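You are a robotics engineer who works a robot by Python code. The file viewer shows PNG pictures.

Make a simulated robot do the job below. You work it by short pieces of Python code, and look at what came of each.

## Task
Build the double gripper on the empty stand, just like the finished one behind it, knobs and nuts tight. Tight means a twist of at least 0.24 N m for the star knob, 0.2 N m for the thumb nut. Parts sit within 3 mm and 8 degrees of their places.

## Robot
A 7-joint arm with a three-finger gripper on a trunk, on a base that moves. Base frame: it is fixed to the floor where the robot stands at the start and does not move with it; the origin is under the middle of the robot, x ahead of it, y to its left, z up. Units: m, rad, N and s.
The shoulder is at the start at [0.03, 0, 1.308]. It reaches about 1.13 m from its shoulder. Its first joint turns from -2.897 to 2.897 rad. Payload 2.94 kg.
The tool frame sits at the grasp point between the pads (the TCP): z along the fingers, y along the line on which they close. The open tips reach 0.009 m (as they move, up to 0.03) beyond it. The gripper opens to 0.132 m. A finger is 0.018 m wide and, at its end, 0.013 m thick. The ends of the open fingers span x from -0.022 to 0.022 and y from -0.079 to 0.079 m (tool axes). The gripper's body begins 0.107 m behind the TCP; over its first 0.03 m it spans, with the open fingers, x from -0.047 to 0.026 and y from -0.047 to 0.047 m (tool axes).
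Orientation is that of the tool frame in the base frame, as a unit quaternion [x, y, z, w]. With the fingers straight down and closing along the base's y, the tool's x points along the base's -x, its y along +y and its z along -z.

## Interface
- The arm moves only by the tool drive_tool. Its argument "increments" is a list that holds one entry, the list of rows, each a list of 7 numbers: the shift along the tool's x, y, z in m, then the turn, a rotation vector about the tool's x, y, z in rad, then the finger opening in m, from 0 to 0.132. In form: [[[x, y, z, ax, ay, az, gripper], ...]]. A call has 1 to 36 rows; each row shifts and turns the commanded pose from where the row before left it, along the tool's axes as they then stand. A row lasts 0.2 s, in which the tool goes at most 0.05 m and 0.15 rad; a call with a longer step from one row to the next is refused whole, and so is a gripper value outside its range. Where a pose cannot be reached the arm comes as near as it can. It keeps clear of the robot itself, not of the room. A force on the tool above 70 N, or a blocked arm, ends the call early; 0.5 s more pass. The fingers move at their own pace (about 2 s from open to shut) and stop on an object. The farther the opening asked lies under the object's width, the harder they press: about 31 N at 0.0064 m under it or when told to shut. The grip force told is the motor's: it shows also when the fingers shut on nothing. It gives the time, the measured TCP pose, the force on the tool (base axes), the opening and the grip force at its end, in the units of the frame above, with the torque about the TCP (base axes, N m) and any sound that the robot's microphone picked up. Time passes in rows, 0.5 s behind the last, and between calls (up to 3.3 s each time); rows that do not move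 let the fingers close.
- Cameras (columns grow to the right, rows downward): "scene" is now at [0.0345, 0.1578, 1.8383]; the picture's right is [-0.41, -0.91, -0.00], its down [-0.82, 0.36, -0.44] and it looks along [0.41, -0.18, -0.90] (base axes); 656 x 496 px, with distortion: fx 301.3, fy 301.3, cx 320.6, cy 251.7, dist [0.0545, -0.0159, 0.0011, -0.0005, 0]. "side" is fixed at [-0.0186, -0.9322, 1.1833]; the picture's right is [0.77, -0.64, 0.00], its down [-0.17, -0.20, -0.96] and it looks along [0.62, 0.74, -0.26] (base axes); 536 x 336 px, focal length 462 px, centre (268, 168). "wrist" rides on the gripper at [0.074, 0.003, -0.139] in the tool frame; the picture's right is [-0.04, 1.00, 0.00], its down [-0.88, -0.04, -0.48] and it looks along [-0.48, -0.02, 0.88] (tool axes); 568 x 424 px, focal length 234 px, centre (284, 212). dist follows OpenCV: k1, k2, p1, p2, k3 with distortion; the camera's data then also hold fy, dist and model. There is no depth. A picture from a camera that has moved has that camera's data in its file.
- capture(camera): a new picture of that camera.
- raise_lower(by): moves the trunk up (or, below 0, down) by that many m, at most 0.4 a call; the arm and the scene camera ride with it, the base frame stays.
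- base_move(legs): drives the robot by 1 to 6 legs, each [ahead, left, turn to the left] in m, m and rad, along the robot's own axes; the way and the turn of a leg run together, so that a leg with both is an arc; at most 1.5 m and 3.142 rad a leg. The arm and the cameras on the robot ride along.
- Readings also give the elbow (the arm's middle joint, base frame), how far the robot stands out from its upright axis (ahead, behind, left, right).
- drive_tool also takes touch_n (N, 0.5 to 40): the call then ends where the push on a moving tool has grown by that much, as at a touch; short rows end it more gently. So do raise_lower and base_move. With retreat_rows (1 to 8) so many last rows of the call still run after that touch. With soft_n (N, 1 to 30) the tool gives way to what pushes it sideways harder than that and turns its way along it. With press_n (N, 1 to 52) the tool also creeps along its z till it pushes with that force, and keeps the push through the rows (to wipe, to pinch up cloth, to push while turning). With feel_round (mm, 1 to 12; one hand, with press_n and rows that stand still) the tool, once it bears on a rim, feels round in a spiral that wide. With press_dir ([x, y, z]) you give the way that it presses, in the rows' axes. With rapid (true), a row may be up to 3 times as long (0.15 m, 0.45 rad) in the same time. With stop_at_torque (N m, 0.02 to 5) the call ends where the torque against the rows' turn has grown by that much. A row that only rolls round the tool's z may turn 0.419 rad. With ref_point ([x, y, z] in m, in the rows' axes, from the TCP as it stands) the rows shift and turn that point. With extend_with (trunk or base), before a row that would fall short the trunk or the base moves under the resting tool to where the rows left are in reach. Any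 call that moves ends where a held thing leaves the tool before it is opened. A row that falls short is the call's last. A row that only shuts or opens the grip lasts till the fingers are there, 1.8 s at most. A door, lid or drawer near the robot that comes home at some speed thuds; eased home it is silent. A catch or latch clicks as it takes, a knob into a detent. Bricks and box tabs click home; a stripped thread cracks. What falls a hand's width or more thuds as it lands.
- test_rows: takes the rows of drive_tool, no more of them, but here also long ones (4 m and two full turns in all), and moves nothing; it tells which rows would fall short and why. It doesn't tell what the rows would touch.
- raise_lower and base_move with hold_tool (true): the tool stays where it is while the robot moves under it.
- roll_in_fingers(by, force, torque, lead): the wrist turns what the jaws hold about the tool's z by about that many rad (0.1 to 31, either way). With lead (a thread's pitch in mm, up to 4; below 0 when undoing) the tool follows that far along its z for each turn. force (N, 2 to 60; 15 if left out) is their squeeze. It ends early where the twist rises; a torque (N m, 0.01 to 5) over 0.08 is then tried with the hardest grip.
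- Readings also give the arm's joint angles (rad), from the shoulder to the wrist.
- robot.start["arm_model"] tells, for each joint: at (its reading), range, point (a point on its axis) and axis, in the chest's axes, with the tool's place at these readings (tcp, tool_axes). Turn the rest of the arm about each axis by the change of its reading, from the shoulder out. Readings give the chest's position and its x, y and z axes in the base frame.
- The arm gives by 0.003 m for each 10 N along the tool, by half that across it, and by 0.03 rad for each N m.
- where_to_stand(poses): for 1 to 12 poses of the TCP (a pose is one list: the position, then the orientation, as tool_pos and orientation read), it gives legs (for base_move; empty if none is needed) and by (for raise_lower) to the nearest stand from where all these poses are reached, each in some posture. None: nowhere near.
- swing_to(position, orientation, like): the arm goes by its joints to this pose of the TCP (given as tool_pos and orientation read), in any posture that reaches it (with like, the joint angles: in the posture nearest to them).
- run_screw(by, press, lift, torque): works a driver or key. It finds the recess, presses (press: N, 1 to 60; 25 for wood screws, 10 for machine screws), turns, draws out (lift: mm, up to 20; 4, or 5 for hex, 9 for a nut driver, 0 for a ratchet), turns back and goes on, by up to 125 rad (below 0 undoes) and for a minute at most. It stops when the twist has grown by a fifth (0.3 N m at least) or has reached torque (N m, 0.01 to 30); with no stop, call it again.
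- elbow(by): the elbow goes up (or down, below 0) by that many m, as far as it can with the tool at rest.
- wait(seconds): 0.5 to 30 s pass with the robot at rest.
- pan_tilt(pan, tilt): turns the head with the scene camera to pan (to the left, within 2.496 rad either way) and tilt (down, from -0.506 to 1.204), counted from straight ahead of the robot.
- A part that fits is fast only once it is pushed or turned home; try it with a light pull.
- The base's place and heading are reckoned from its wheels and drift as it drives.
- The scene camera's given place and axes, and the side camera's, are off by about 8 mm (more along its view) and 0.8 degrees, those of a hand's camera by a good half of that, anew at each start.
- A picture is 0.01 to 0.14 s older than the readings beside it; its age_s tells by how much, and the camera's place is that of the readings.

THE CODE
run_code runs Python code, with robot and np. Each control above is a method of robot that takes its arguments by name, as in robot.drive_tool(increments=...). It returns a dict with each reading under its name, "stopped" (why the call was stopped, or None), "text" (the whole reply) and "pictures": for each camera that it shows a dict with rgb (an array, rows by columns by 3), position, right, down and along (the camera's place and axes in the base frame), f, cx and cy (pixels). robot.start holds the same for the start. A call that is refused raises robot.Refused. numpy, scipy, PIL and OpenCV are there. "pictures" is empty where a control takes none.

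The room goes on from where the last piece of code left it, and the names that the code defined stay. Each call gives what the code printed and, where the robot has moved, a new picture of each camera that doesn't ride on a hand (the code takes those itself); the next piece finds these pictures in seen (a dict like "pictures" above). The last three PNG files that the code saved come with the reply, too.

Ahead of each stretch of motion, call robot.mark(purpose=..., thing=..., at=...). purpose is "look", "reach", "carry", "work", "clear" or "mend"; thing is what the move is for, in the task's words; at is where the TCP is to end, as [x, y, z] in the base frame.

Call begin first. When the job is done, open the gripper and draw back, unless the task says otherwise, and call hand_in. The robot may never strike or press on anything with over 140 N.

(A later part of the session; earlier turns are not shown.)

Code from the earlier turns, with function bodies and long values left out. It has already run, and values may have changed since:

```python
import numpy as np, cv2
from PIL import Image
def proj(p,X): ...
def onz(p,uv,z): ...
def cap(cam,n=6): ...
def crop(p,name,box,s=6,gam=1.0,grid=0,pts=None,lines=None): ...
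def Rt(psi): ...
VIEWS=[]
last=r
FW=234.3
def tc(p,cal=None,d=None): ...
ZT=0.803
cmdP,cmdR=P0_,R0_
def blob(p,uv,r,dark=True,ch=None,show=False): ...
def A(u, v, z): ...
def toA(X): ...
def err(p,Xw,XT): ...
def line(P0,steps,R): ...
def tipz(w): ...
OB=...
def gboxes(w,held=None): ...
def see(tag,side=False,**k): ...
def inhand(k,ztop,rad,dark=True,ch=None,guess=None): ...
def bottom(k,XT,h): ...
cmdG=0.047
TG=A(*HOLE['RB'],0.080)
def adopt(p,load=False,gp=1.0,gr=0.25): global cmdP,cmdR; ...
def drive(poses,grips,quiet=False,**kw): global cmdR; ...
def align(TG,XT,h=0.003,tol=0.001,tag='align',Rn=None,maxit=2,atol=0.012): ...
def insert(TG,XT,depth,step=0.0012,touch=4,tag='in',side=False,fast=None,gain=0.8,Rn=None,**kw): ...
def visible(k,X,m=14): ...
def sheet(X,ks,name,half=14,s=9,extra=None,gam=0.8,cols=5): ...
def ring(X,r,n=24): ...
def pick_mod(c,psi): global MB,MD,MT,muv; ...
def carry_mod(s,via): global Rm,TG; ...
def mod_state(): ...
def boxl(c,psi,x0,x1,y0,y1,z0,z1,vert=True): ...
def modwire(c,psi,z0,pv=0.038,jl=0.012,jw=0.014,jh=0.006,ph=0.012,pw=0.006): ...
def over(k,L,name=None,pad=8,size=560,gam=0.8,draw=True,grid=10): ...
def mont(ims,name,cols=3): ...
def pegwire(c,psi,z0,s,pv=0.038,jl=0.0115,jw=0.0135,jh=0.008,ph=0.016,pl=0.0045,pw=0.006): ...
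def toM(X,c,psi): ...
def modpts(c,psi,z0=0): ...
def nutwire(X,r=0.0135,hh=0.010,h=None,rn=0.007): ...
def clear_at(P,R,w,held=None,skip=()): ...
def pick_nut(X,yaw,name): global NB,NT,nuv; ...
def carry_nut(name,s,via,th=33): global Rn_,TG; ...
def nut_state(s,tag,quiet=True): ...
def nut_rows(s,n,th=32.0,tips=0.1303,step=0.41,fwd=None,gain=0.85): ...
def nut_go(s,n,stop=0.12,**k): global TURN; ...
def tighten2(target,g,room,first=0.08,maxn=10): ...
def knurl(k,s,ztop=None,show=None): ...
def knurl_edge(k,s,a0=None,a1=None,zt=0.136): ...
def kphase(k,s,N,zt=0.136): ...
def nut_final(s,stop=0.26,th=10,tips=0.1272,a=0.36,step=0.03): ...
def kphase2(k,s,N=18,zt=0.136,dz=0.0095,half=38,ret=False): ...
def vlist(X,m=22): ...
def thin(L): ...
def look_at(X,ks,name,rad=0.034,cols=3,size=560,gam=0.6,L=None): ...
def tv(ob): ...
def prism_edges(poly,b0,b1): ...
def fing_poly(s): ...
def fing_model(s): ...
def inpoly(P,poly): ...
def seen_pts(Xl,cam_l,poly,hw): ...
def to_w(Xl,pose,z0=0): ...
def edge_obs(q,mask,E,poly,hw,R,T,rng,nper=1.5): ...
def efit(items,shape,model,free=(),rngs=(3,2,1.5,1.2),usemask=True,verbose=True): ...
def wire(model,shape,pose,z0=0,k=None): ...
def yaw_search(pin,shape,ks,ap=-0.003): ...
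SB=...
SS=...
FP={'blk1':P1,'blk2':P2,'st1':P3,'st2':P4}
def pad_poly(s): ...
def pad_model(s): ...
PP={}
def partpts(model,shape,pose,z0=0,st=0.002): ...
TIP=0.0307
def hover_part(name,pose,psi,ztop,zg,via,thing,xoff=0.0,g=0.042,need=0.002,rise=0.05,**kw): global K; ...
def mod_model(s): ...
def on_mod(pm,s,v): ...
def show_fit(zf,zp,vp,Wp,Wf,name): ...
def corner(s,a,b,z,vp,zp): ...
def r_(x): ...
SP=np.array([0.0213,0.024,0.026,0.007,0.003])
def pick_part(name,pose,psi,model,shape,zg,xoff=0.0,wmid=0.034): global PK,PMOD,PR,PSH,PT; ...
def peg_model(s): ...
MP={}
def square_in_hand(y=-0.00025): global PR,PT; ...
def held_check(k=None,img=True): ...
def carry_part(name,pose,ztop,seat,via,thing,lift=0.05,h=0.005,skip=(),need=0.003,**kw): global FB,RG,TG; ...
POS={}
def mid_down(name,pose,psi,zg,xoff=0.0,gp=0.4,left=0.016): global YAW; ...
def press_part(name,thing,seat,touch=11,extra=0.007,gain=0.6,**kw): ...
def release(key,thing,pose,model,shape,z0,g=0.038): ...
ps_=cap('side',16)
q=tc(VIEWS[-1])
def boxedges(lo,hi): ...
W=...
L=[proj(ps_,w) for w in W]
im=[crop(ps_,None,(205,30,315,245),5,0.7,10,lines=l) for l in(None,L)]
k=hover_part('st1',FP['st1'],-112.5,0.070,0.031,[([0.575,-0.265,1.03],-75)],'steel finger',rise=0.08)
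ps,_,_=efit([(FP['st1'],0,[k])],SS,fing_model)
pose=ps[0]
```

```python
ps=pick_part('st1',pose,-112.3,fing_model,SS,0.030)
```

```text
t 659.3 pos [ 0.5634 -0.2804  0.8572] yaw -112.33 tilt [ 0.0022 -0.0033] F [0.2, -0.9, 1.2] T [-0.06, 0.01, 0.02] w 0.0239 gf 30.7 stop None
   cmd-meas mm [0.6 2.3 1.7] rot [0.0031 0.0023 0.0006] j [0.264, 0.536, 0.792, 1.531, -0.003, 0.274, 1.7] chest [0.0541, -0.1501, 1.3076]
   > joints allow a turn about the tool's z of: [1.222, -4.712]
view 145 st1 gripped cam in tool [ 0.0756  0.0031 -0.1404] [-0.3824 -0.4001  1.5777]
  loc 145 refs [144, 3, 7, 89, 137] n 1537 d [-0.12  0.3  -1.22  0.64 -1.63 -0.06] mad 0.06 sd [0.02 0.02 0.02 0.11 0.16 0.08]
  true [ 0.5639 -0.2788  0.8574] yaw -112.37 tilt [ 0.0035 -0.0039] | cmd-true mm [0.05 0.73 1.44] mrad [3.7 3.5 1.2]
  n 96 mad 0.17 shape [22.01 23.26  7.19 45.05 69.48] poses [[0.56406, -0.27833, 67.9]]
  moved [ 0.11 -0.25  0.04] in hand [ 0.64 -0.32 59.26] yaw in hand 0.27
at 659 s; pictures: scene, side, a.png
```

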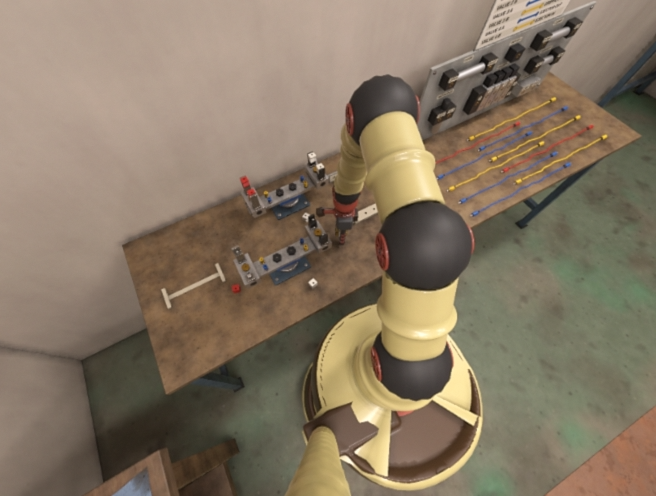

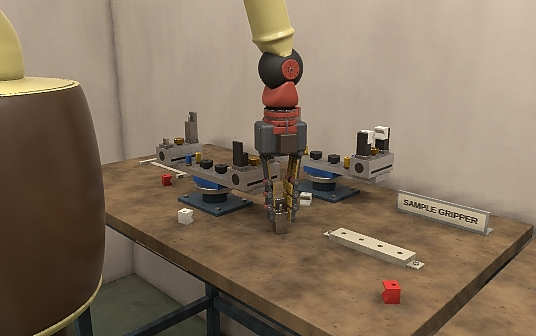

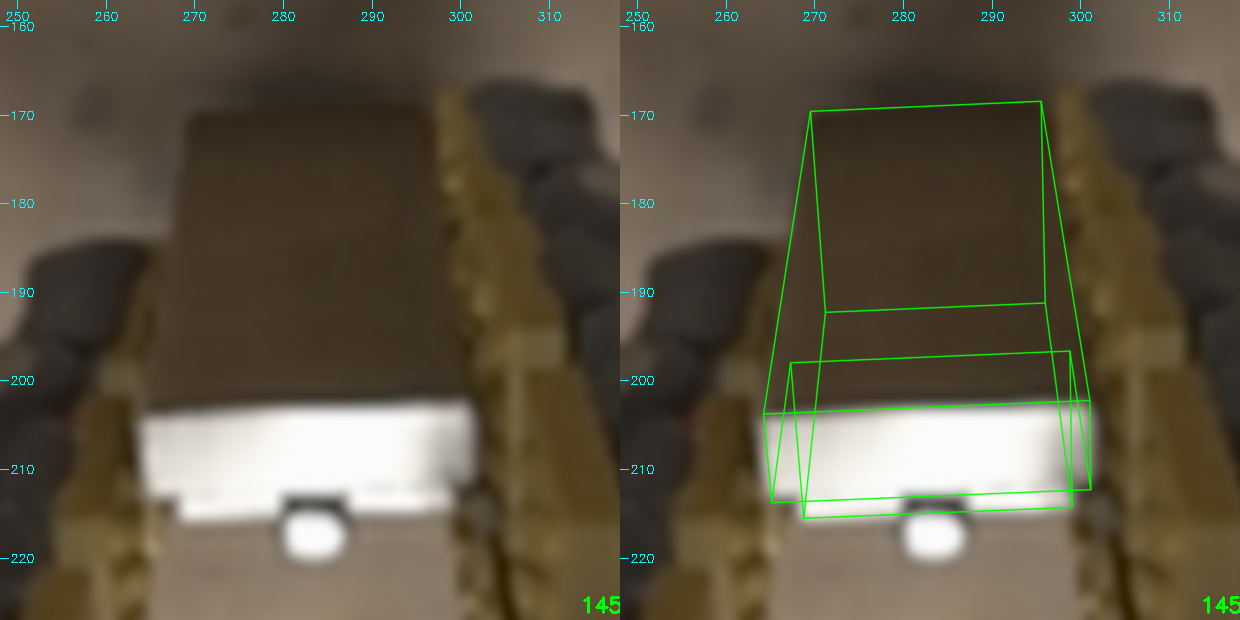

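```python
square_in_hand()
carry_part('st1',on_mod(MP['L'],-1,0.038),0.142,0.014,[([0.54,-0.262,1.07],-90),([0.505,-0.02,1.065],-18)],'steel finger',lift=0.09)
```

```text
rows 28 clear [('modLon', 5.0, 27), ('onRB', 8.6, 0), ('nutLon', 17.6, 27), ('onRF', 18.7, 0), ('modRon', 33.9, 0)]
t 666.0 pos [0.5118 0.0823 1.0043] yaw 4.70 tilt [-0.0019 -0.0021] F [0.1, -0.2, -1.9] T [0.03, -0.01, -0.02] w 0.0239 gf 31.0 stop None
   cmd-meas mm [0.3 0.5 0.1] rot [ 0.0023 -0.0042  0.0024] j [-0.492, 0.237, 0.707, 1.717, 0.0, 0.476, 0.41] chest [0.0538, -0.1462, 1.3077]
   > joints allow a turn about the tool's z of: [2.443, -3.316]
view 146 st1 pre cam in tool [ 0.0753  0.0058 -0.1383] [-0.3837 -0.4016  1.577 ]
  loc 146 refs [84, 27, 35, 85, 80] n 2409 d [ 0.95 -0.32  0.42  1.08  1.1  -1.64] mad 0.08 sd [0.02 0.02 0.01 0.07 0.08 0.03]
  true [0.5116 0.0847 1.0042] yaw 4.60 tilt [ 0.     -0.0009] | cmd-true mm [ 0.52 -1.87  0.24] mrad [ 1.1 -2.2  4.2]
  part - target mm [-0.65  1.81  4.77]
  slip in hand mm [ 0.33 -0.08] yaw -1.14 | part yaw -0.24 tilt [0.0022 0.0011] bottom [138.51 -38.39 146.77]
at 666 s; pictures: scene, side, a.png
```

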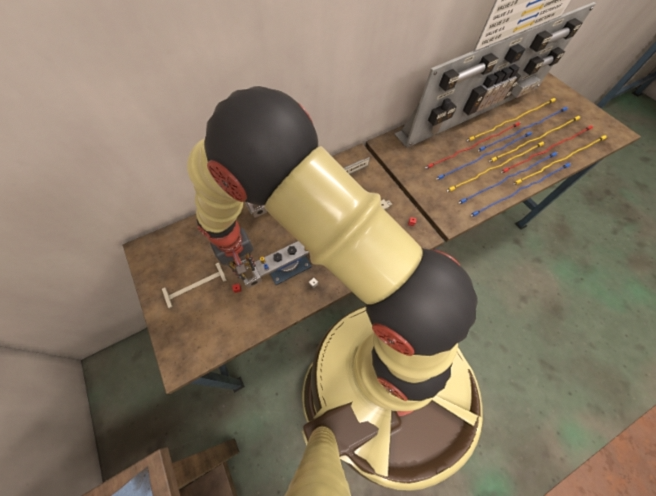

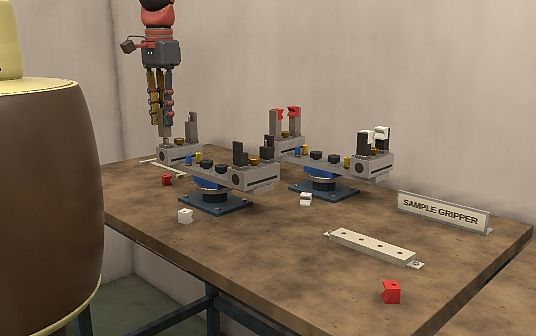

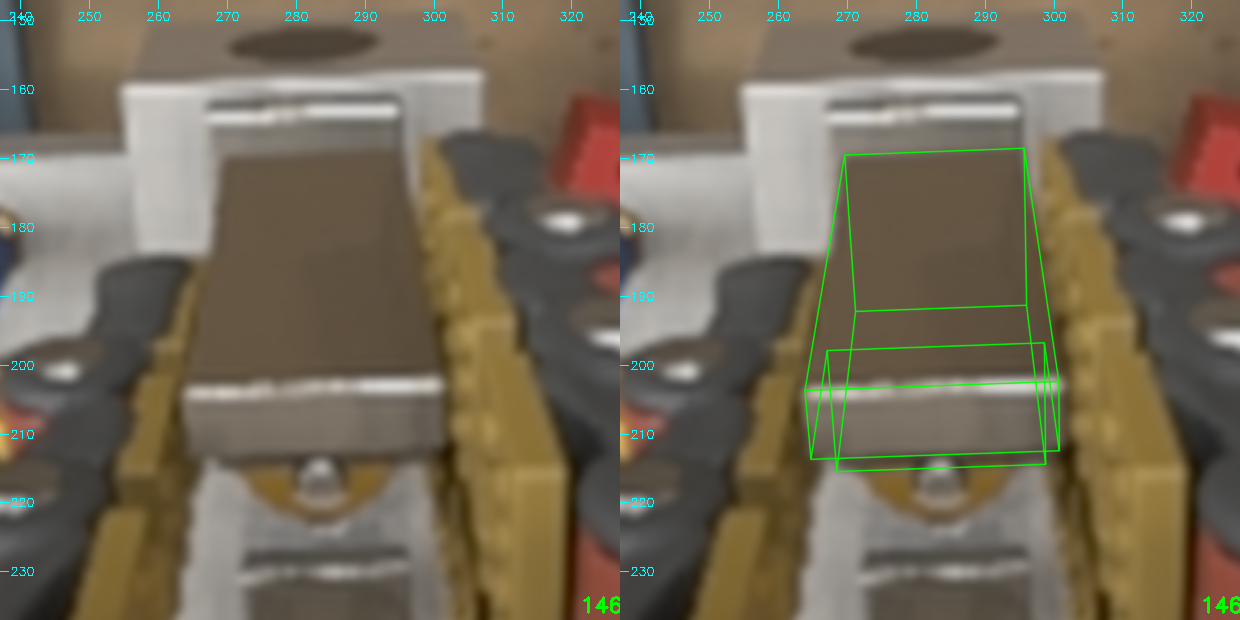

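```python
align(TG,PT,h=0.003,tol=0.0009,tag='st1 al',maxit=2)
q=tc(VIEWS[-1]); e=q['P']+q['R']@PT-TG
if np.linalg.norm(e[:2])<0.0012: e=press_part('st1','steel finger',0.014,soft_n=1.5)
```

```text
view 147 st1 al cam in tool [ 0.0737  0.004  -0.1384] [-0.3852 -0.4014  1.5787]
  loc 147 refs [146, 84, 27, 35, 85] n 3223 d [-0.66  0.18  0.89 -0.36 -0.   -0.44] mad 0.06 sd [0.02 0.02 0.01 0.05 0.06 0.03]
  true [0.5111 0.0819 1.0016] yaw 4.58 tilt [-0.0002 -0.0009] | cmd-true mm [1.05 1.28 0.86] mrad [ 0.8 -1.9  3.5]
  part - target mm [-1.17 -1.    2.14]
view 148 st1 al cam in tool [ 0.0734  0.004  -0.1397] [-0.385  -0.3988  1.5787]
  loc 148 refs [147, 146, 84, 35, 27] n 3809 d [-0.44  0.49 -0.26 -1.84 -1.52 -1.3 ] mad 0.06 sd [0.01 0.02 0.01 0.05 0.05 0.02]
  true [0.5128 0.0832 1.0011] yaw 4.57 tilt [-0.0005 -0.0011] | cmd-true mm [-0.68 -0.49  0.48] mrad [ 0.8 -1.8  2.8]
  part - target mm [0.48 0.33 1.66]
t 671.7 pos [0.5144 0.0828 0.9857] yaw 4.81 tilt [0. 0.] F [-1.5, -0.2, 0.7] T [0.0, 0.01, 0.02] w 0.0239 gf 31.1 stop stopped in row 18: the force on the tool changed by as much as was asked; the commanded pose now lies on the row's line, as far along as the tool got
   cmd-meas mm [-1.9  0.2 -8.4] rot [-0.0005 -0.0008 -0.0022] j [-0.489, 0.271, 0.723, 1.7, -0.005, 0.445, 0.412] chest [0.0535, -0.1464, 1.3076]
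   > joints allow a turn about the tool's z of: [2.443, -3.316]
   > stopped in row 18: the force on the tool changed by as much as was asked; the commanded pose now lies on the row's line, as far along as the tool got
view 149 st1 in cam in tool [ 0.0755  0.0041 -0.1397] [-0.3795 -0.4036  1.5787]
  loc 149 refs [148, 147, 146, 84, 35] n 4566 d [-0.13  0.09 -0.99  1.42  0.34 -0.68] mad 0.06 sd [0.01 0.01 0.01 0.04 0.05 0.02]
  true [0.5129 0.0831 0.9855] yaw 4.63 tilt [ 0.0015 -0.002 ] | cmd-true mm [ 1.47 -0.34  0.17] mrad [1.6 0.9 1.5]
  part - target mm [  0.75   0.22 -13.89]
  slip in hand mm [0.47 0.18] yaw -0.05 | part yaw -0.22 tilt [0.0008 0.0022] bottom [136.81 -37.13 128.11]
  sound []
at 672 s; pictures: scene, side, a.png
```

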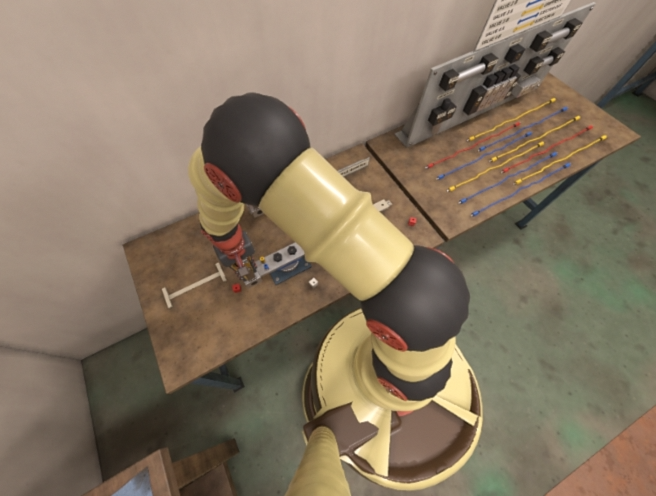

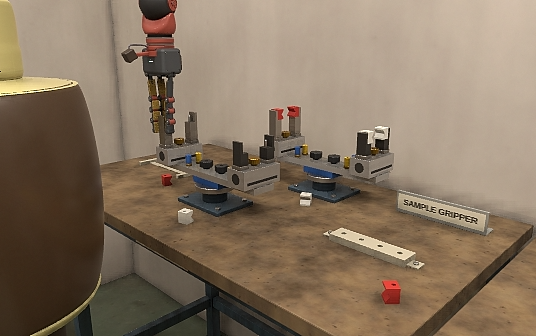

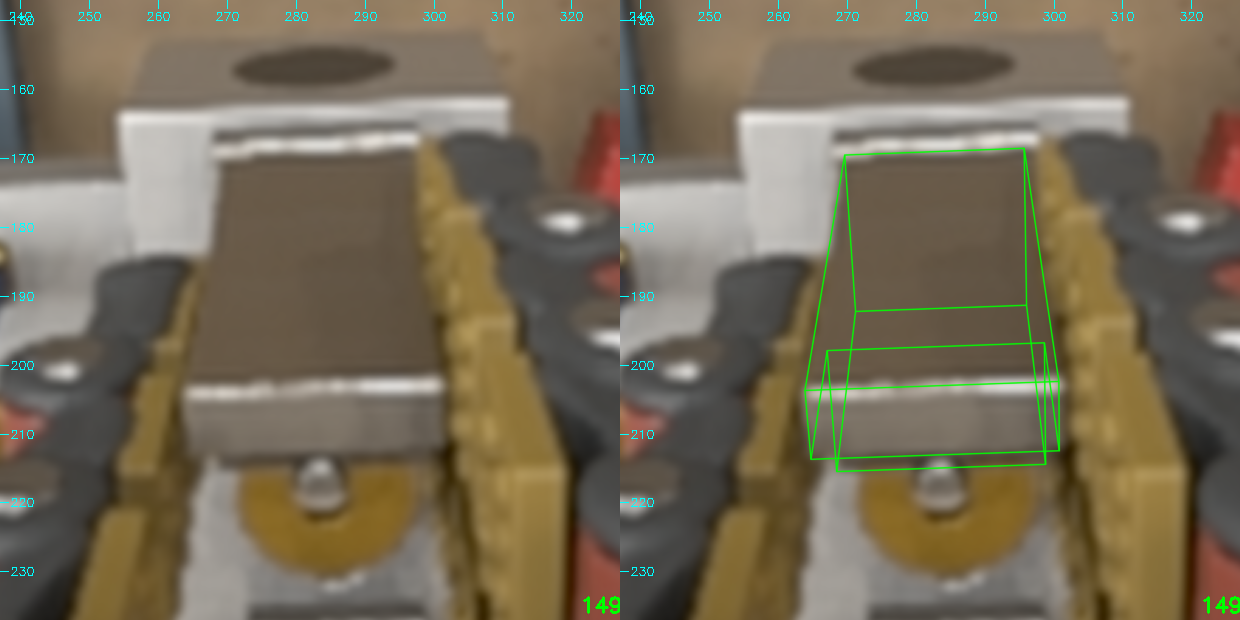

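```python
release('LF','steel finger',on_mod(MP['L'],-1,0.038),fing_model,SS,0.128)
gboxes_old=gboxes
def gboxes(w,held=None):
    t=tipz(w)+0.0015; h=w/2
    B=[((-0.022,h,t-0.022),(0.022,h+0.013,t)),((-0.009,-h-0.013,t-0.022),(0.009,-h,t)),
       ((-0.025,h,t-0.085),(0.025,h+0.019,t-0.02)),((-0.012,-h-0.019,t-0.085),(0.012,-h,t-0.02)),
       ((-0.025,min(h,0.02),-0.107),(0.025,max(h+0.019,0.045),t-0.085)),((-0.012,-max(h+0.019,0.045),-0.107),(0.012,-min(h,0.02),t-0.085)),
       ((-0.047,-0.047,-0.17),(0.026,0.047,-0.107)),((-0.045,-0.045,-0.3),(0.045,0.045,-0.17)),((0.026,-0.02,-0.18),(0.10,0.025,-0.131))]
    if held is not None: B.append(held)
    return np.array(B)
print((np.array([toA(x) for x in OB['beam']]).max(0)*1e3).round(1))
for n_,psi,xo in(('whF',18.65,0.012),('whB',34.37,-0.012),('red1',-41.37,-0.012),('red2',-9.7,0.012),('red2',170.3,-0.012),('red2',-99.7,0)):
    print(n_,psi,clear_at(np.r_[PP[n_][:2],ZT+0.005+TIP]-Rt(psi)@[xo,0,0],Rt(psi),0.038,skip=(n_,)))
```

```text
view 150 LF released cam in tool [ 0.0726  0.0033 -0.1396] [-0.3813 -0.3991  1.5799]
  loc 150 refs [149, 148, 147, 146, 84] n 5371 d [ 0.13  0.76 -0.36 -1.14 -1.36 -0.64] mad 0.05 sd [0.01 0.01 0.01 0.04 0.04 0.02]
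  true [0.5127 0.0837 0.9848] yaw 4.63 tilt [ 0.0012 -0.0026] | cmd-true mm [ 0.44 -0.52  0.5 ] mrad [ 0.9 -0.3 -0.3]
  n 100 mad 0.15 shape [22.01 23.26  7.19 45.05 69.48] poses [[0.51189, 0.08311, 185.1]]
  placed [137.27 -37.6 ] off [0.24 0.64 0.26]
[166.8  29.6  79.6]
whF 18.65 [('stand', 33.9), ('modRon', 37.0), ('flange', 43.5)]
whB 34.37 [('onRB', 32.6), ('modRon', 39.1), ('sample', 44.3)]
red1 -41.37 [('strip', 75.3)]
red2 -9.7 [('beam', 0.0), ('modLon', 0.0), ('fingLB', 0.0)]
red2 170.3 [('beam', 0.0), ('modLon', 0.0), ('fingLB', 2.7)]
red2 -99.7 [('fingLB', 0.0), ('beam', 1.4), ('modLon', 2.2)]
at 673 s; pictures: scene, side, b.png
```

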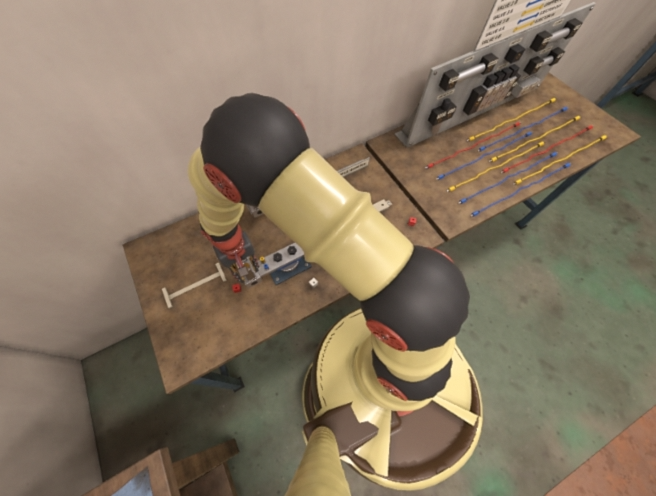

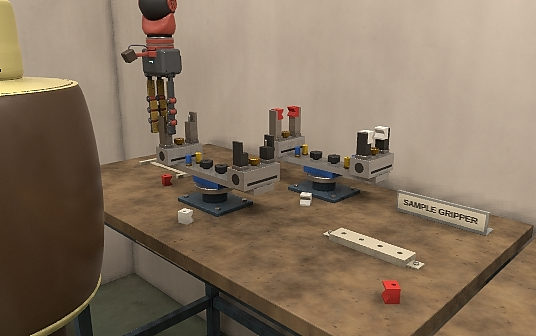

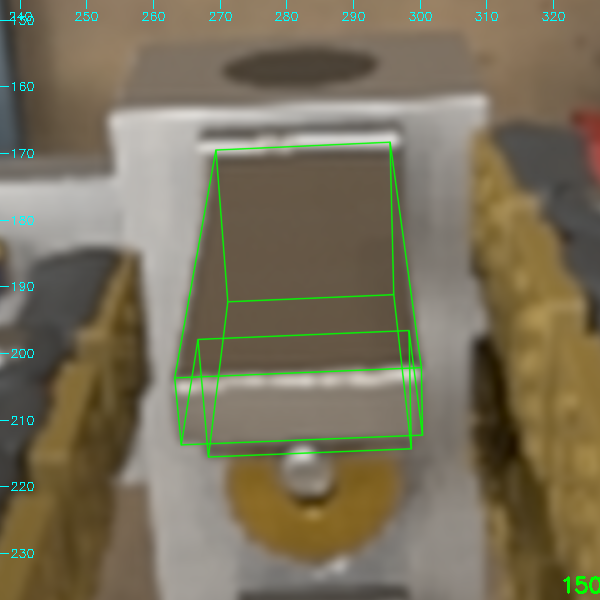

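```python
k=hover_part('whF',PP['whF'],18.65,0.026,0.005,[([0.465,-0.06,1.0],15)],'white pad',xoff=0.012,rise=0.085)
ps,_,_=efit([(PP['whF'],0,[k])],SP,pad_model); print((ps[0]-PP['whF'])*[1e3,1e3,1]); pose=ps[0]
over(k,wire(pad_model,SP,pose),'a.png',size=700,pad=22)
```

```text
rows 14 clear [('onLF', 6.7, 0), ('whF', 10.8, 13), ('modLon', 19.0, 0), ('nutLon', 24.0, 0), ('modRon', 39.9, 13)]
t 675.9 pos [ 0.4567 -0.1064  0.8626] yaw 18.64 tilt [0. 0.] F [0.0, -0.1, -1.2] T [0.01, 0.0, 0.01] w 0.0417 gf 0.1 stop None
   cmd-meas mm [ 1.9  2.  -0.7] rot [0.     0.     0.0001] j [-0.11, 0.34, 0.948, 1.772, 0.019, 0.077, -0.236] chest [0.054, -0.1467, 1.306]
   > joints allow a turn about the tool's z of: [5.934, -5.585]
view 151 over whF cam in tool [ 0.0744  0.0025 -0.1391] [-0.3829 -0.401   1.5774]
  loc 151 refs [71, 137, 10, 147, 87] n 1794 d [ 0.4   1.84 -0.43  1.32  0.33  0.86] mad 0.08 sd [0.01 0.01 0.01 0.06 0.11 0.05]
  true [ 0.4572 -0.1051  0.8624] yaw 18.66 tilt [0.0018 0.0018] | cmd-true mm [ 1.38  0.69 -0.56] mrad [-1.8  1.8 -0.3]
  n 69 mad 0.17 shape [21.3 24.  26.   7.   3. ] poses [[0.44701, -0.10786, 199.36]]
[-0.17808919  0.39672818  0.70406949]
at 676 s; pictures: scene, side, a.png
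```

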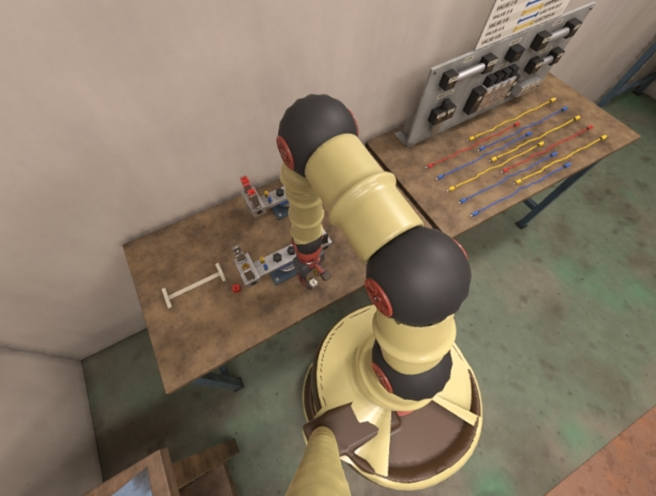

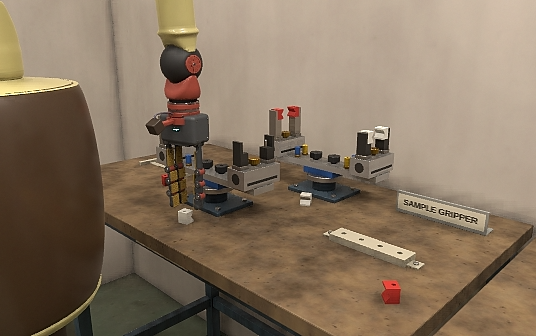

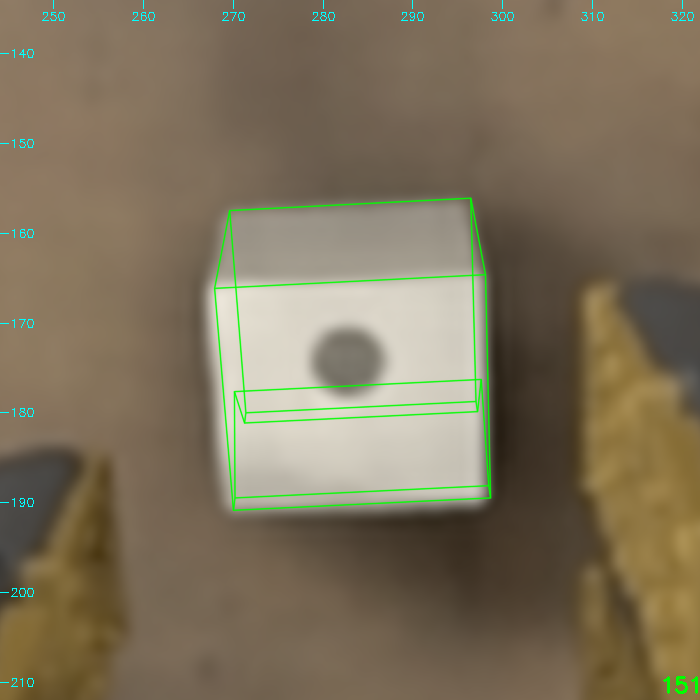

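```python
def pad_hole(k,pose,dark=True,ch=None):
    global huv,PH
    q=tc(VIEWS[k]); X0=to_w(np.array([[0.003,0,0.026]]),pose)[0]
    XT,huv=inhand(k,0.026,0.0032,guess=X0,ch=ch); PH=bottom(k,XT,0.026); print('  hole - centre in pad frame',(PR.T@(PH-PT)*1e3).round(2))
ps=pick_part('whF',pose,18.9,pad_model,SP,0.005,xoff=0.0126); pad_hole(PK,ps)
```

```text
t 677.6 pos [ 0.4617 -0.1057  0.8331] yaw 18.64 tilt [-0.0039 -0.0006] F [0.3, 0.6, 0.6] T [0.0, 0.02, 0.03] w 0.024 gf 30.9 stop None
   cmd-meas mm [-2.8  1.9  0.8] rot [ 0.0011 -0.0044  0.0045] j [-0.113, 0.417, 0.962, 1.709, -0.003, 0.051, -0.211] chest [0.0542, -0.1466, 1.306]
   > joints allow a turn about the tool's z of: [5.934, -5.585]
view 152 whF gripped cam in tool [ 0.0744  0.0052 -0.1388] [-0.3834 -0.3982  1.5757]
  loc 152 refs [151, 11, 71, 136, 12] n 1809 d [ 0.6  -0.8   0.05 -1.44 -1.44 -1.21] mad 0.07 sd [0.01 0.01 0.01 0.07 0.13 0.05]
  true [ 0.4612 -0.1042  0.833 ] yaw 18.68 tilt [-0.0021 -0.0005] | cmd-true mm [-2.31  0.44  0.86] mrad [ 0.9 -2.6  3.9]
  n 91 mad 0.15 shape [21.3 24.  26.   7.   3. ] poses [[0.44733, -0.10926, 198.75]]
  moved [ 0.32 -1.4  -0.6 ] in hand [14.72 -0.32 34.88] yaw in hand 0.08
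   blob [281.85 182.33   4.63   0.14  -0.01] mad 0.07
  in hand mm [18.05 -0.33  8.89] uv [281.85 182.33]
  hole - centre in pad frame [3.28 0.01 0.  ]
at 678 s; pictures: scene, side, a.png
```

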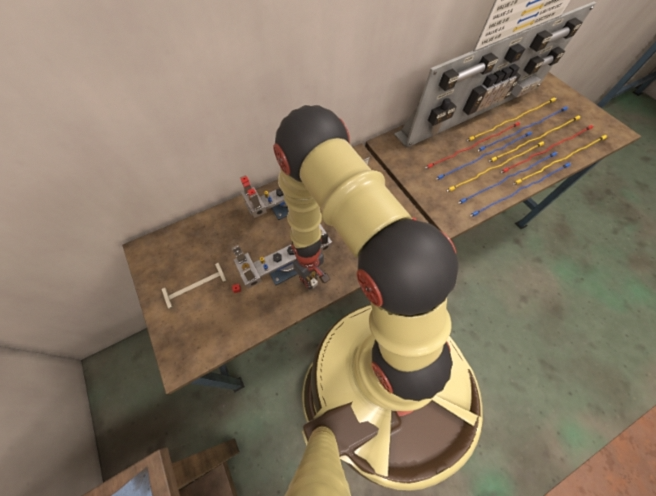

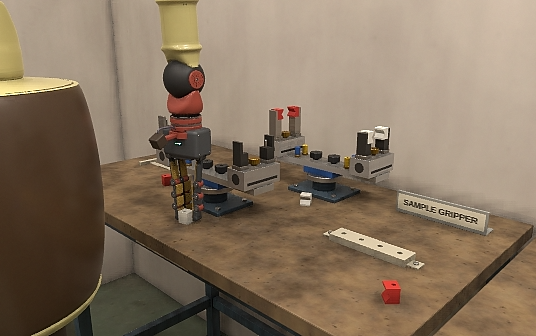

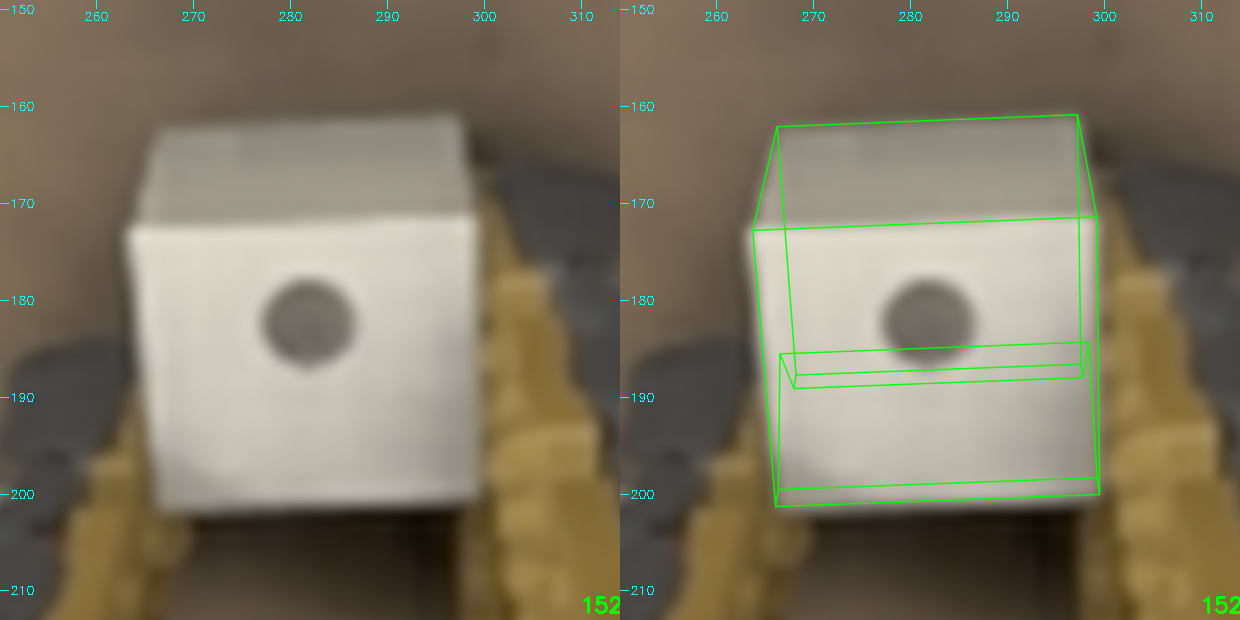

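```python
FSH={'RF':SB,'RB':SB,'LF':SS,'LB':SS}; FIRST={'RF':138,'RB':143,'LF':150,'LB':132}
def pin_of(key,P=None):
    P=POS[key] if P is None else P; return to_w(np.array([[-0.0041,0,0.0413 if key[0]=='R' else 0.061]]),P,0.128)[0]
KV={}
for key in POS:
    KV[key]=[k for k in range(FIRST[key],len(VIEWS)) if visible(k,pin_of(key),12) is not None]; print(key,KV[key])
for key in('RF','RB'):
    ks=sorted(set(KV[key]+[FIRST[key]]))
    ps_,_,_=efit([(POS[key],0.128,ks)],FSH[key],fing_model,rngs=(2,1.5,1.2)); print(key,(toA(np.r_[ps_[0][:2],ZT])*1e3).round(2),ps_[0][2]); POS[key]=ps_[0]
    sheet(pin_of(key),ks,'%s.png'%('a' if key=='RF' else 'b'),half=16,s=9,extra=wire(fing_model,FSH[key],POS[key],0.128)+[ring(pin_of(key),0.0028)],gam=0.6)
```

```text
LB [132, 146, 147, 148, 149, 150]
RF [138, 141, 142, 143, 144]
RB [143, 147]
LF [150]
  n 904 mad 0.27 shape [21.48 23.42  6.54 25.9  49.57] poses [[0.53435, -0.18953, 185.22]]
RF [-136.29  -38.23    0.  ] 185.21887290783943
  n 295 mad 0.29 shape [21.48 23.42  6.54 25.9  49.57] poses [[0.61017, -0.1825, 6.64]]
RB [-135.68   37.91    0.  ] 6.641208174467009
at 678 s; pictures: a.png, b.png
```

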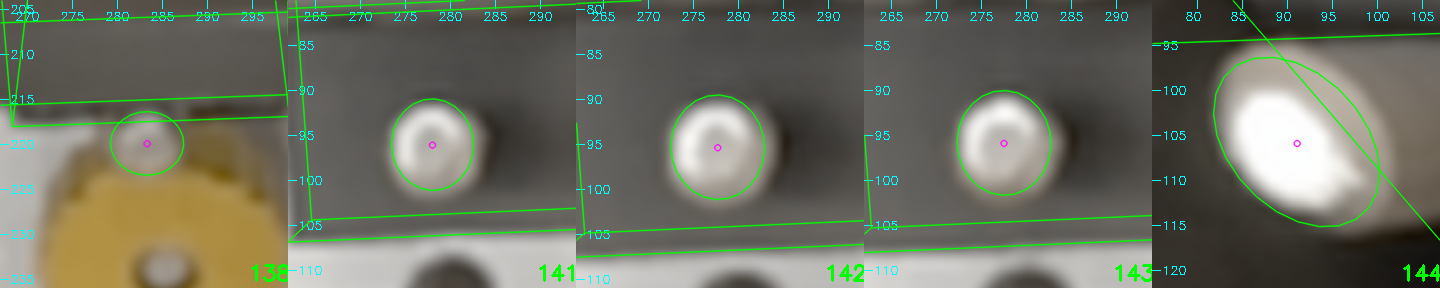

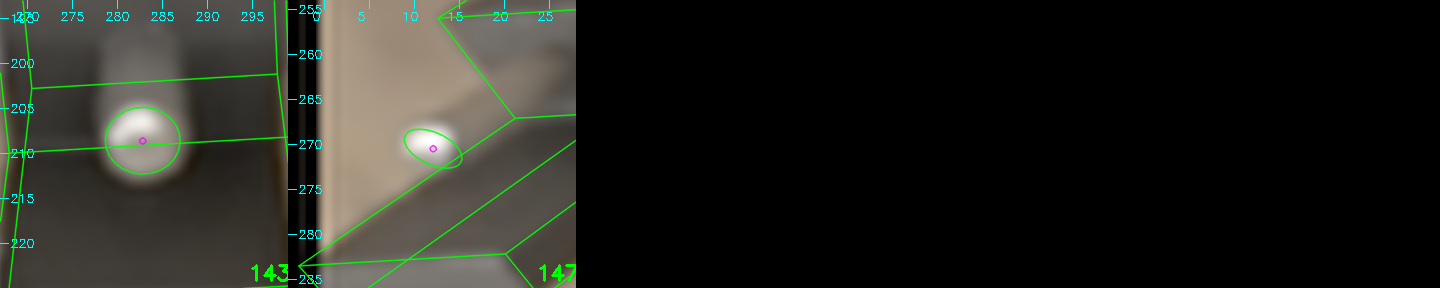

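```python
def pad_target(pin,heading,bias=0.0003):
    d=np.array([np.cos(np.radians(heading)),np.sin(np.radians(heading))]); return np.r_[pin[:2]-(0.0031+bias)*d,heading]
def pin_meas(key,ks,rad=0.003):
    X0=pin_of(key); out=[]
    for k in ks:
        q=tc(VIEWS[k]); r=rad*FW/((X0-q['position'])@q['along']); out.append(onz(q,blob(VIEWS[k],proj(q,X0)[0],r,dark=False),X0[2]-0.0007))
    out=np.array(out); print(key,'pin',np.round([toA(x)[:2]*1e3 for x in out],2).tolist(),'model',(toA(X0)[:2]*1e3).round(2)); return out.mean(0)
PIN={'RF':pin_meas('RF',[141,142,143])}
square_in_hand(); PT=PH-PR@[0.0031,0,0]
TP=pad_target(PIN['RF'],185.0)
carry_part('whF',TP,0.178,0.024,[([0.475,-0.13,1.03],12)],'white pad',lift=0.07)
print('hole slip px',(blob(VIEWS[-1],huv,4.6)-huv).round(2))
```

```text
RF pin [[-136.03, -33.7], [-136.03, -33.71], [-135.94, -33.86]] model [-136.26  -34.13]
  rows 19 clear [('onRF', 5.5, 18), ('stand', 31.7, 0), ('onRB', 36.6, 18), ('modRon', 37.3, 0), ('flange', 41.9, 2)]
t 681.6 pos [ 0.5581 -0.1872  1.0164] yaw 5.39 tilt [-0.004  -0.0002] F [-0.2, -0.2, -0.2] T [0.04, 0.01, 0.02] w 0.024 gf 30.8 stop None
   cmd-meas mm [-1.   0.3 -0.4] rot [-0.     -0.0018 -0.0068] j [0.082, 0.201, 0.703, 1.751, 0.007, 0.485, -0.183] chest [0.0529, -0.1479, 1.3069]
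   > joints allow a turn about the tool's z of: [3.142, -2.793]
view 153 whF pre cam in tool [ 0.074   0.0037 -0.1373] [-0.3847 -0.3994  1.5787]
  loc 153 refs [137, 138, 136, 143, 76] n 6927 d [-0.41 -0.04  1.57  0.73 -0.58  0.11] mad 0.06 sd [0.01 0.01 0.01 0.02 0.04 0.01]
  true [ 0.5579 -0.1863  1.0164] yaw 5.32 tilt [-0.0014  0.0029] | cmd-true mm [-0.82 -0.66 -0.42] mrad [-3.1  0.8 -5.7]
  part - target mm [0.86 0.68 5.4 ]
  slip in hand mm [0.21 0.02] yaw 0.23 | part yaw 0.48 tilt [-0.0008 -0.0031] bottom [-135.38  -29.44  183.4 ]
hole slip px [-0.07  0.17]
at 682 s; pictures: scene, side, a.png
```

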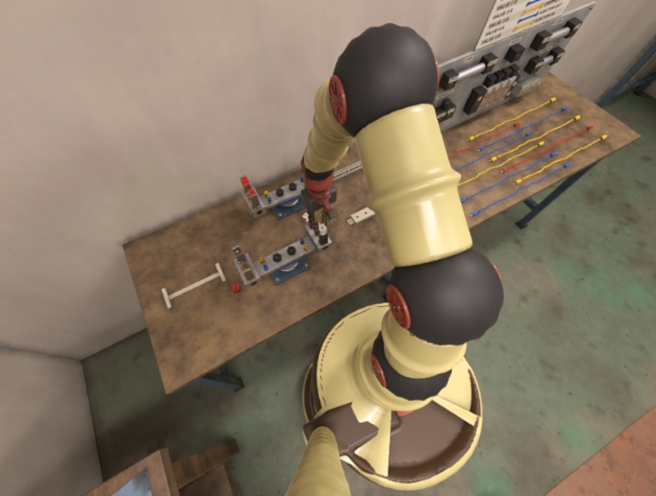

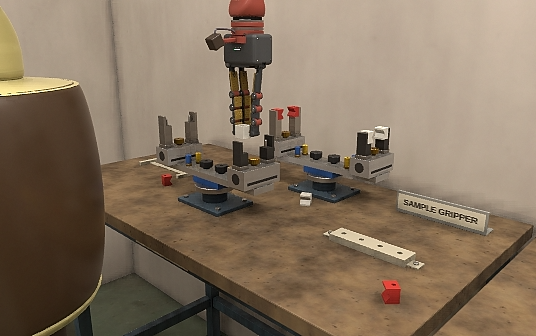

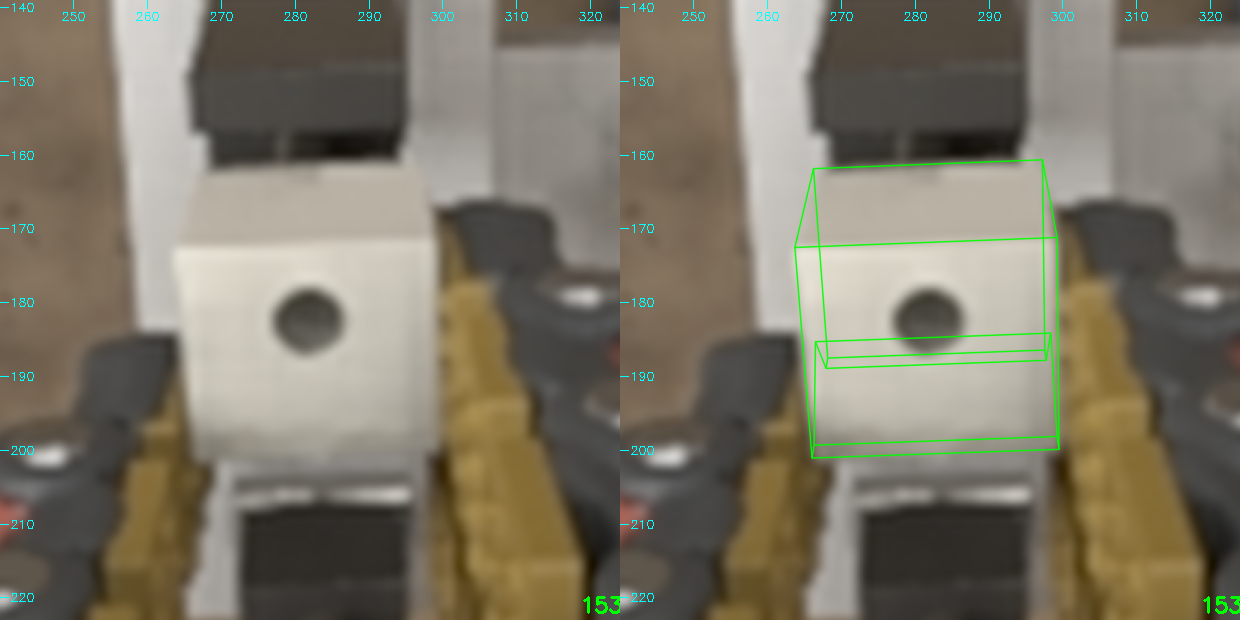

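```python
p,e=insert(TG,PT,0.004,step=0.0015,touch=3,tag='whF by plate',gain=0.6); held_check(); print('hole slip px',(blob(VIEWS[-1],huv,4.6)-huv).round(2))
```

```text
t 683.3 pos [ 0.5569 -0.1883  1.0052] yaw 5.39 tilt [-0.0041  0.0018] F [0.0, 0.6, -0.5] T [-0.01, 0.05, -0.01] w 0.024 gf 31.3 stop None
   cmd-meas mm [0.5 1.6 1.7] rot [-0.0012 -0.0021 -0.0053] j [0.086, 0.215, 0.712, 1.747, 0.007, 0.466, -0.187] chest [0.053, -0.148, 1.3069]
   > joints allow a turn about the tool's z of: [3.142, -2.793]
view 154 whF by plate cam in tool [ 0.0737  0.0039 -0.1412] [-0.3847 -0.4016  1.5774]
  loc 154 refs [137, 153, 138, 136, 77] n 7622 d [-0.83  0.06 -0.9   0.64  0.74 -0.74] mad 0.06 sd [0.01 0.01 0.01 0.02 0.03 0.01]
  true [ 0.5568 -0.1872  1.0068] yaw 5.32 tilt [-0.0011  0.0033] | cmd-true mm [0.59 0.57 0.16] mrad [-2.8  0.8 -4.1]
  part - target mm [-0.23 -0.28 -4.26]
  slip in hand mm [0.01 0.03] yaw -0.14 | part yaw 0.48 tilt [-0.001  -0.0035] bottom [-136.25  -30.61  173.74]
hole slip px [-0.07  0.16]
at 683 s; pictures: scene, side, a.png
```

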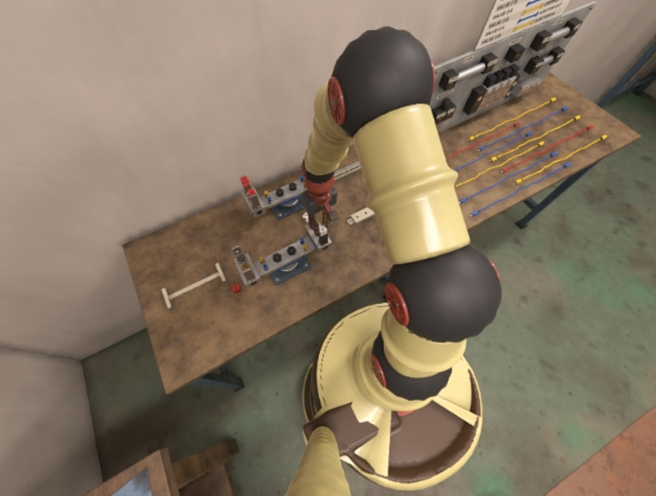

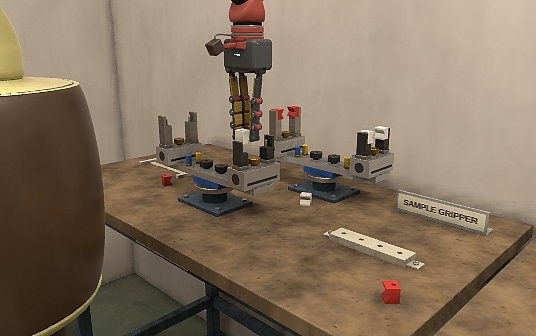

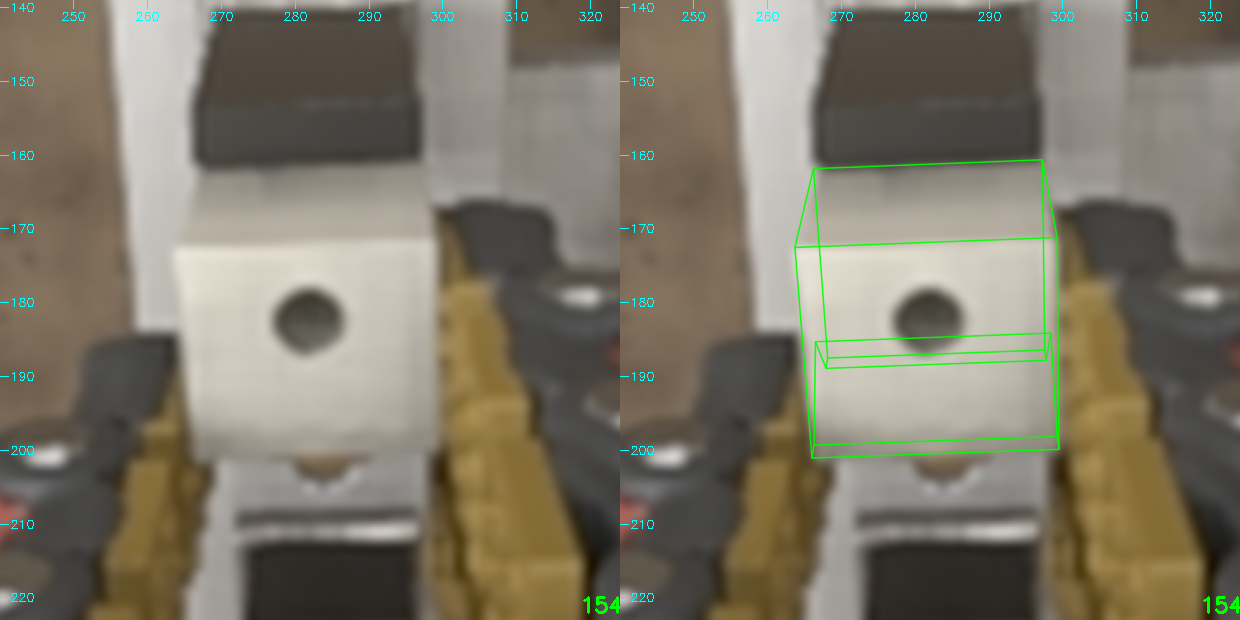

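```python
e=press_part('whF','white pad',0.024,touch=4,extra=0.004,gain=0.3,soft_n=1.0); print('hole slip px',(blob(VIEWS[-1],huv,4.6)-huv).round(2))
```

```text
t 687.4 pos [ 0.5566 -0.1876  0.9875] yaw 5.39 tilt [-0.004  -0.0002] F [0.0, 0.7, 1.9] T [-0.01, 0.01, 0.03] w 0.024 gf 31.0 stop stopped in row 19: the force on the tool changed by as much as was asked; the commanded pose now lies on the row's line, as far along as the tool got
   cmd-meas mm [ 0.2  0.4 -4.5] rot [ 0.0015 -0.0022 -0.0043] j [0.084, 0.248, 0.73, 1.73, 0.005, 0.431, -0.185] chest [0.0528, -0.148, 1.3069]
   > joints allow a turn about the tool's z of: [3.142, -2.793]
   > stopped in row 19: the force on the tool changed by as much as was asked; the commanded pose now lies on the row's line, as far along as the tool got
view 155 whF in cam in tool [ 0.074   0.0031 -0.1381] [-0.3865 -0.3977  1.5779]
  loc 155 refs [137, 154, 153, 138, 77] n 7701 d [-0.32 -0.27  0.32 -1.56 -0.58 -0.93] mad 0.06 sd [0.01 0.01 0.01 0.01 0.03 0.01]
  true [ 0.5566 -0.1871  0.9871] yaw 5.34 tilt [-0.0014  0.0026] | cmd-true mm [ 0.04 -0.47  0.41] mrad [-1.6  0.8 -2.6]
  part - target mm [ -0.45  -0.19 -23.94]
  slip in hand mm [0.48 0.02] yaw -0.49 | part yaw 0.50 tilt [-0.0008 -0.0028] bottom [-136.15  -30.82  154.06]
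  sound []
hole slip px [-0.04  0.15]
at 687 s; pictures: scene, side, a.png
```

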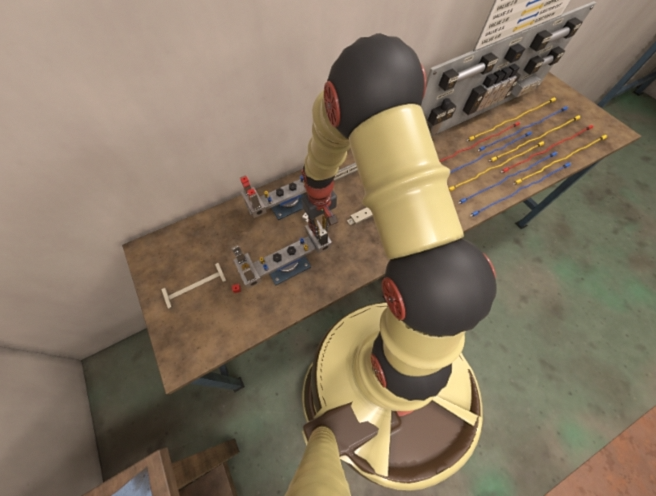

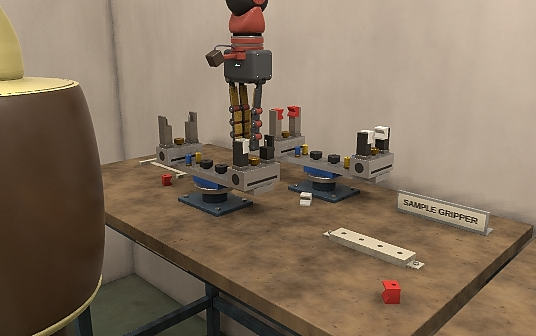

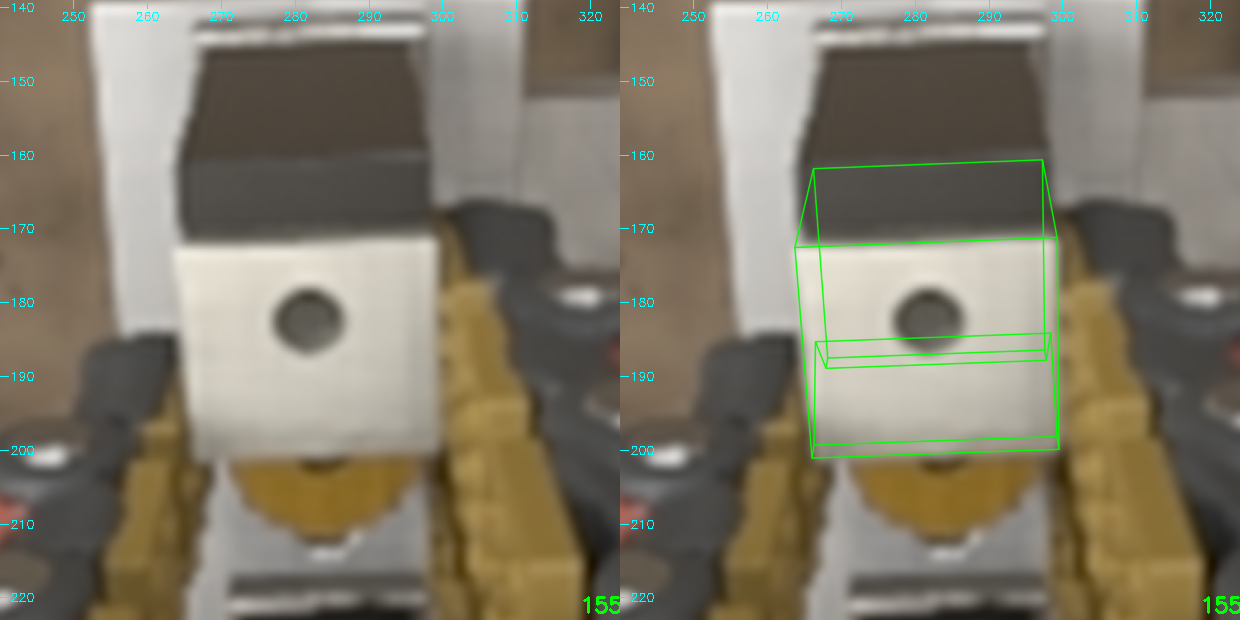

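```python
adopt(VIEWS[-1],True)
r=drive(line(cmdP,[-0.001]*9,cmdR),cmdG,touch_n=12)
p=see('whF pressed'); err(p,TG,PT); held_check(); print([l for l in last['text'].split('\n') if 'heard' in l or 'sound' in l],'hole slip px',(blob(VIEWS[-1],huv,4.6)-huv).round(2))
```

```text
t 689.3 pos [ 0.5567 -0.1876  0.9874] yaw 5.39 tilt [-0.004  -0.0002] F [0.2, 0.6, 1.4] T [-0.08, 0.03, 0.01] w 0.024 gf 30.6 stop stopped in row 7: the force on the tool changed by as much as was asked; the commanded pose now lies on the row's line, as far along as the tool got
   cmd-meas mm [-0.1  0.4 -9.9] rot [ 0.0016 -0.0021 -0.003 ] j [0.084, 0.248, 0.73, 1.73, 0.005, 0.433, -0.183] chest [0.0527, -0.1479, 1.3068]
   > joints allow a turn about the tool's z of: [3.142, -2.793]
   > stopped in row 7: the force on the tool changed by as much as was asked; the commanded pose now lies on the row's line, as far along as the tool got
view 156 whF pressed cam in tool [ 0.0739  0.0032 -0.1382] [-0.3858 -0.3976  1.5778]
  loc 156 refs [155, 137, 154, 153, 138] n 8192 d [-0.3  -0.23  0.32 -1.6  -0.45 -0.99] mad 0.05 sd [0.01 0.01 0.01 0.01 0.03 0.01]
  true [ 0.5567 -0.187   0.9871] yaw 5.34 tilt [-0.0019  0.0021] | cmd-true mm [-0.02 -0.55  0.34] mrad [-1.   0.4 -1.6]
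  part - target mm [ -0.31  -0.13 -23.96]
  slip in hand mm [0.39 0.01] yaw -0.59 | part yaw 0.50 tilt [-0.0003 -0.0023] bottom [-136.09  -30.68  154.04]
[] hole slip px [-0.04  0.2 ]
at 689 s; pictures: scene, side, a.png
```

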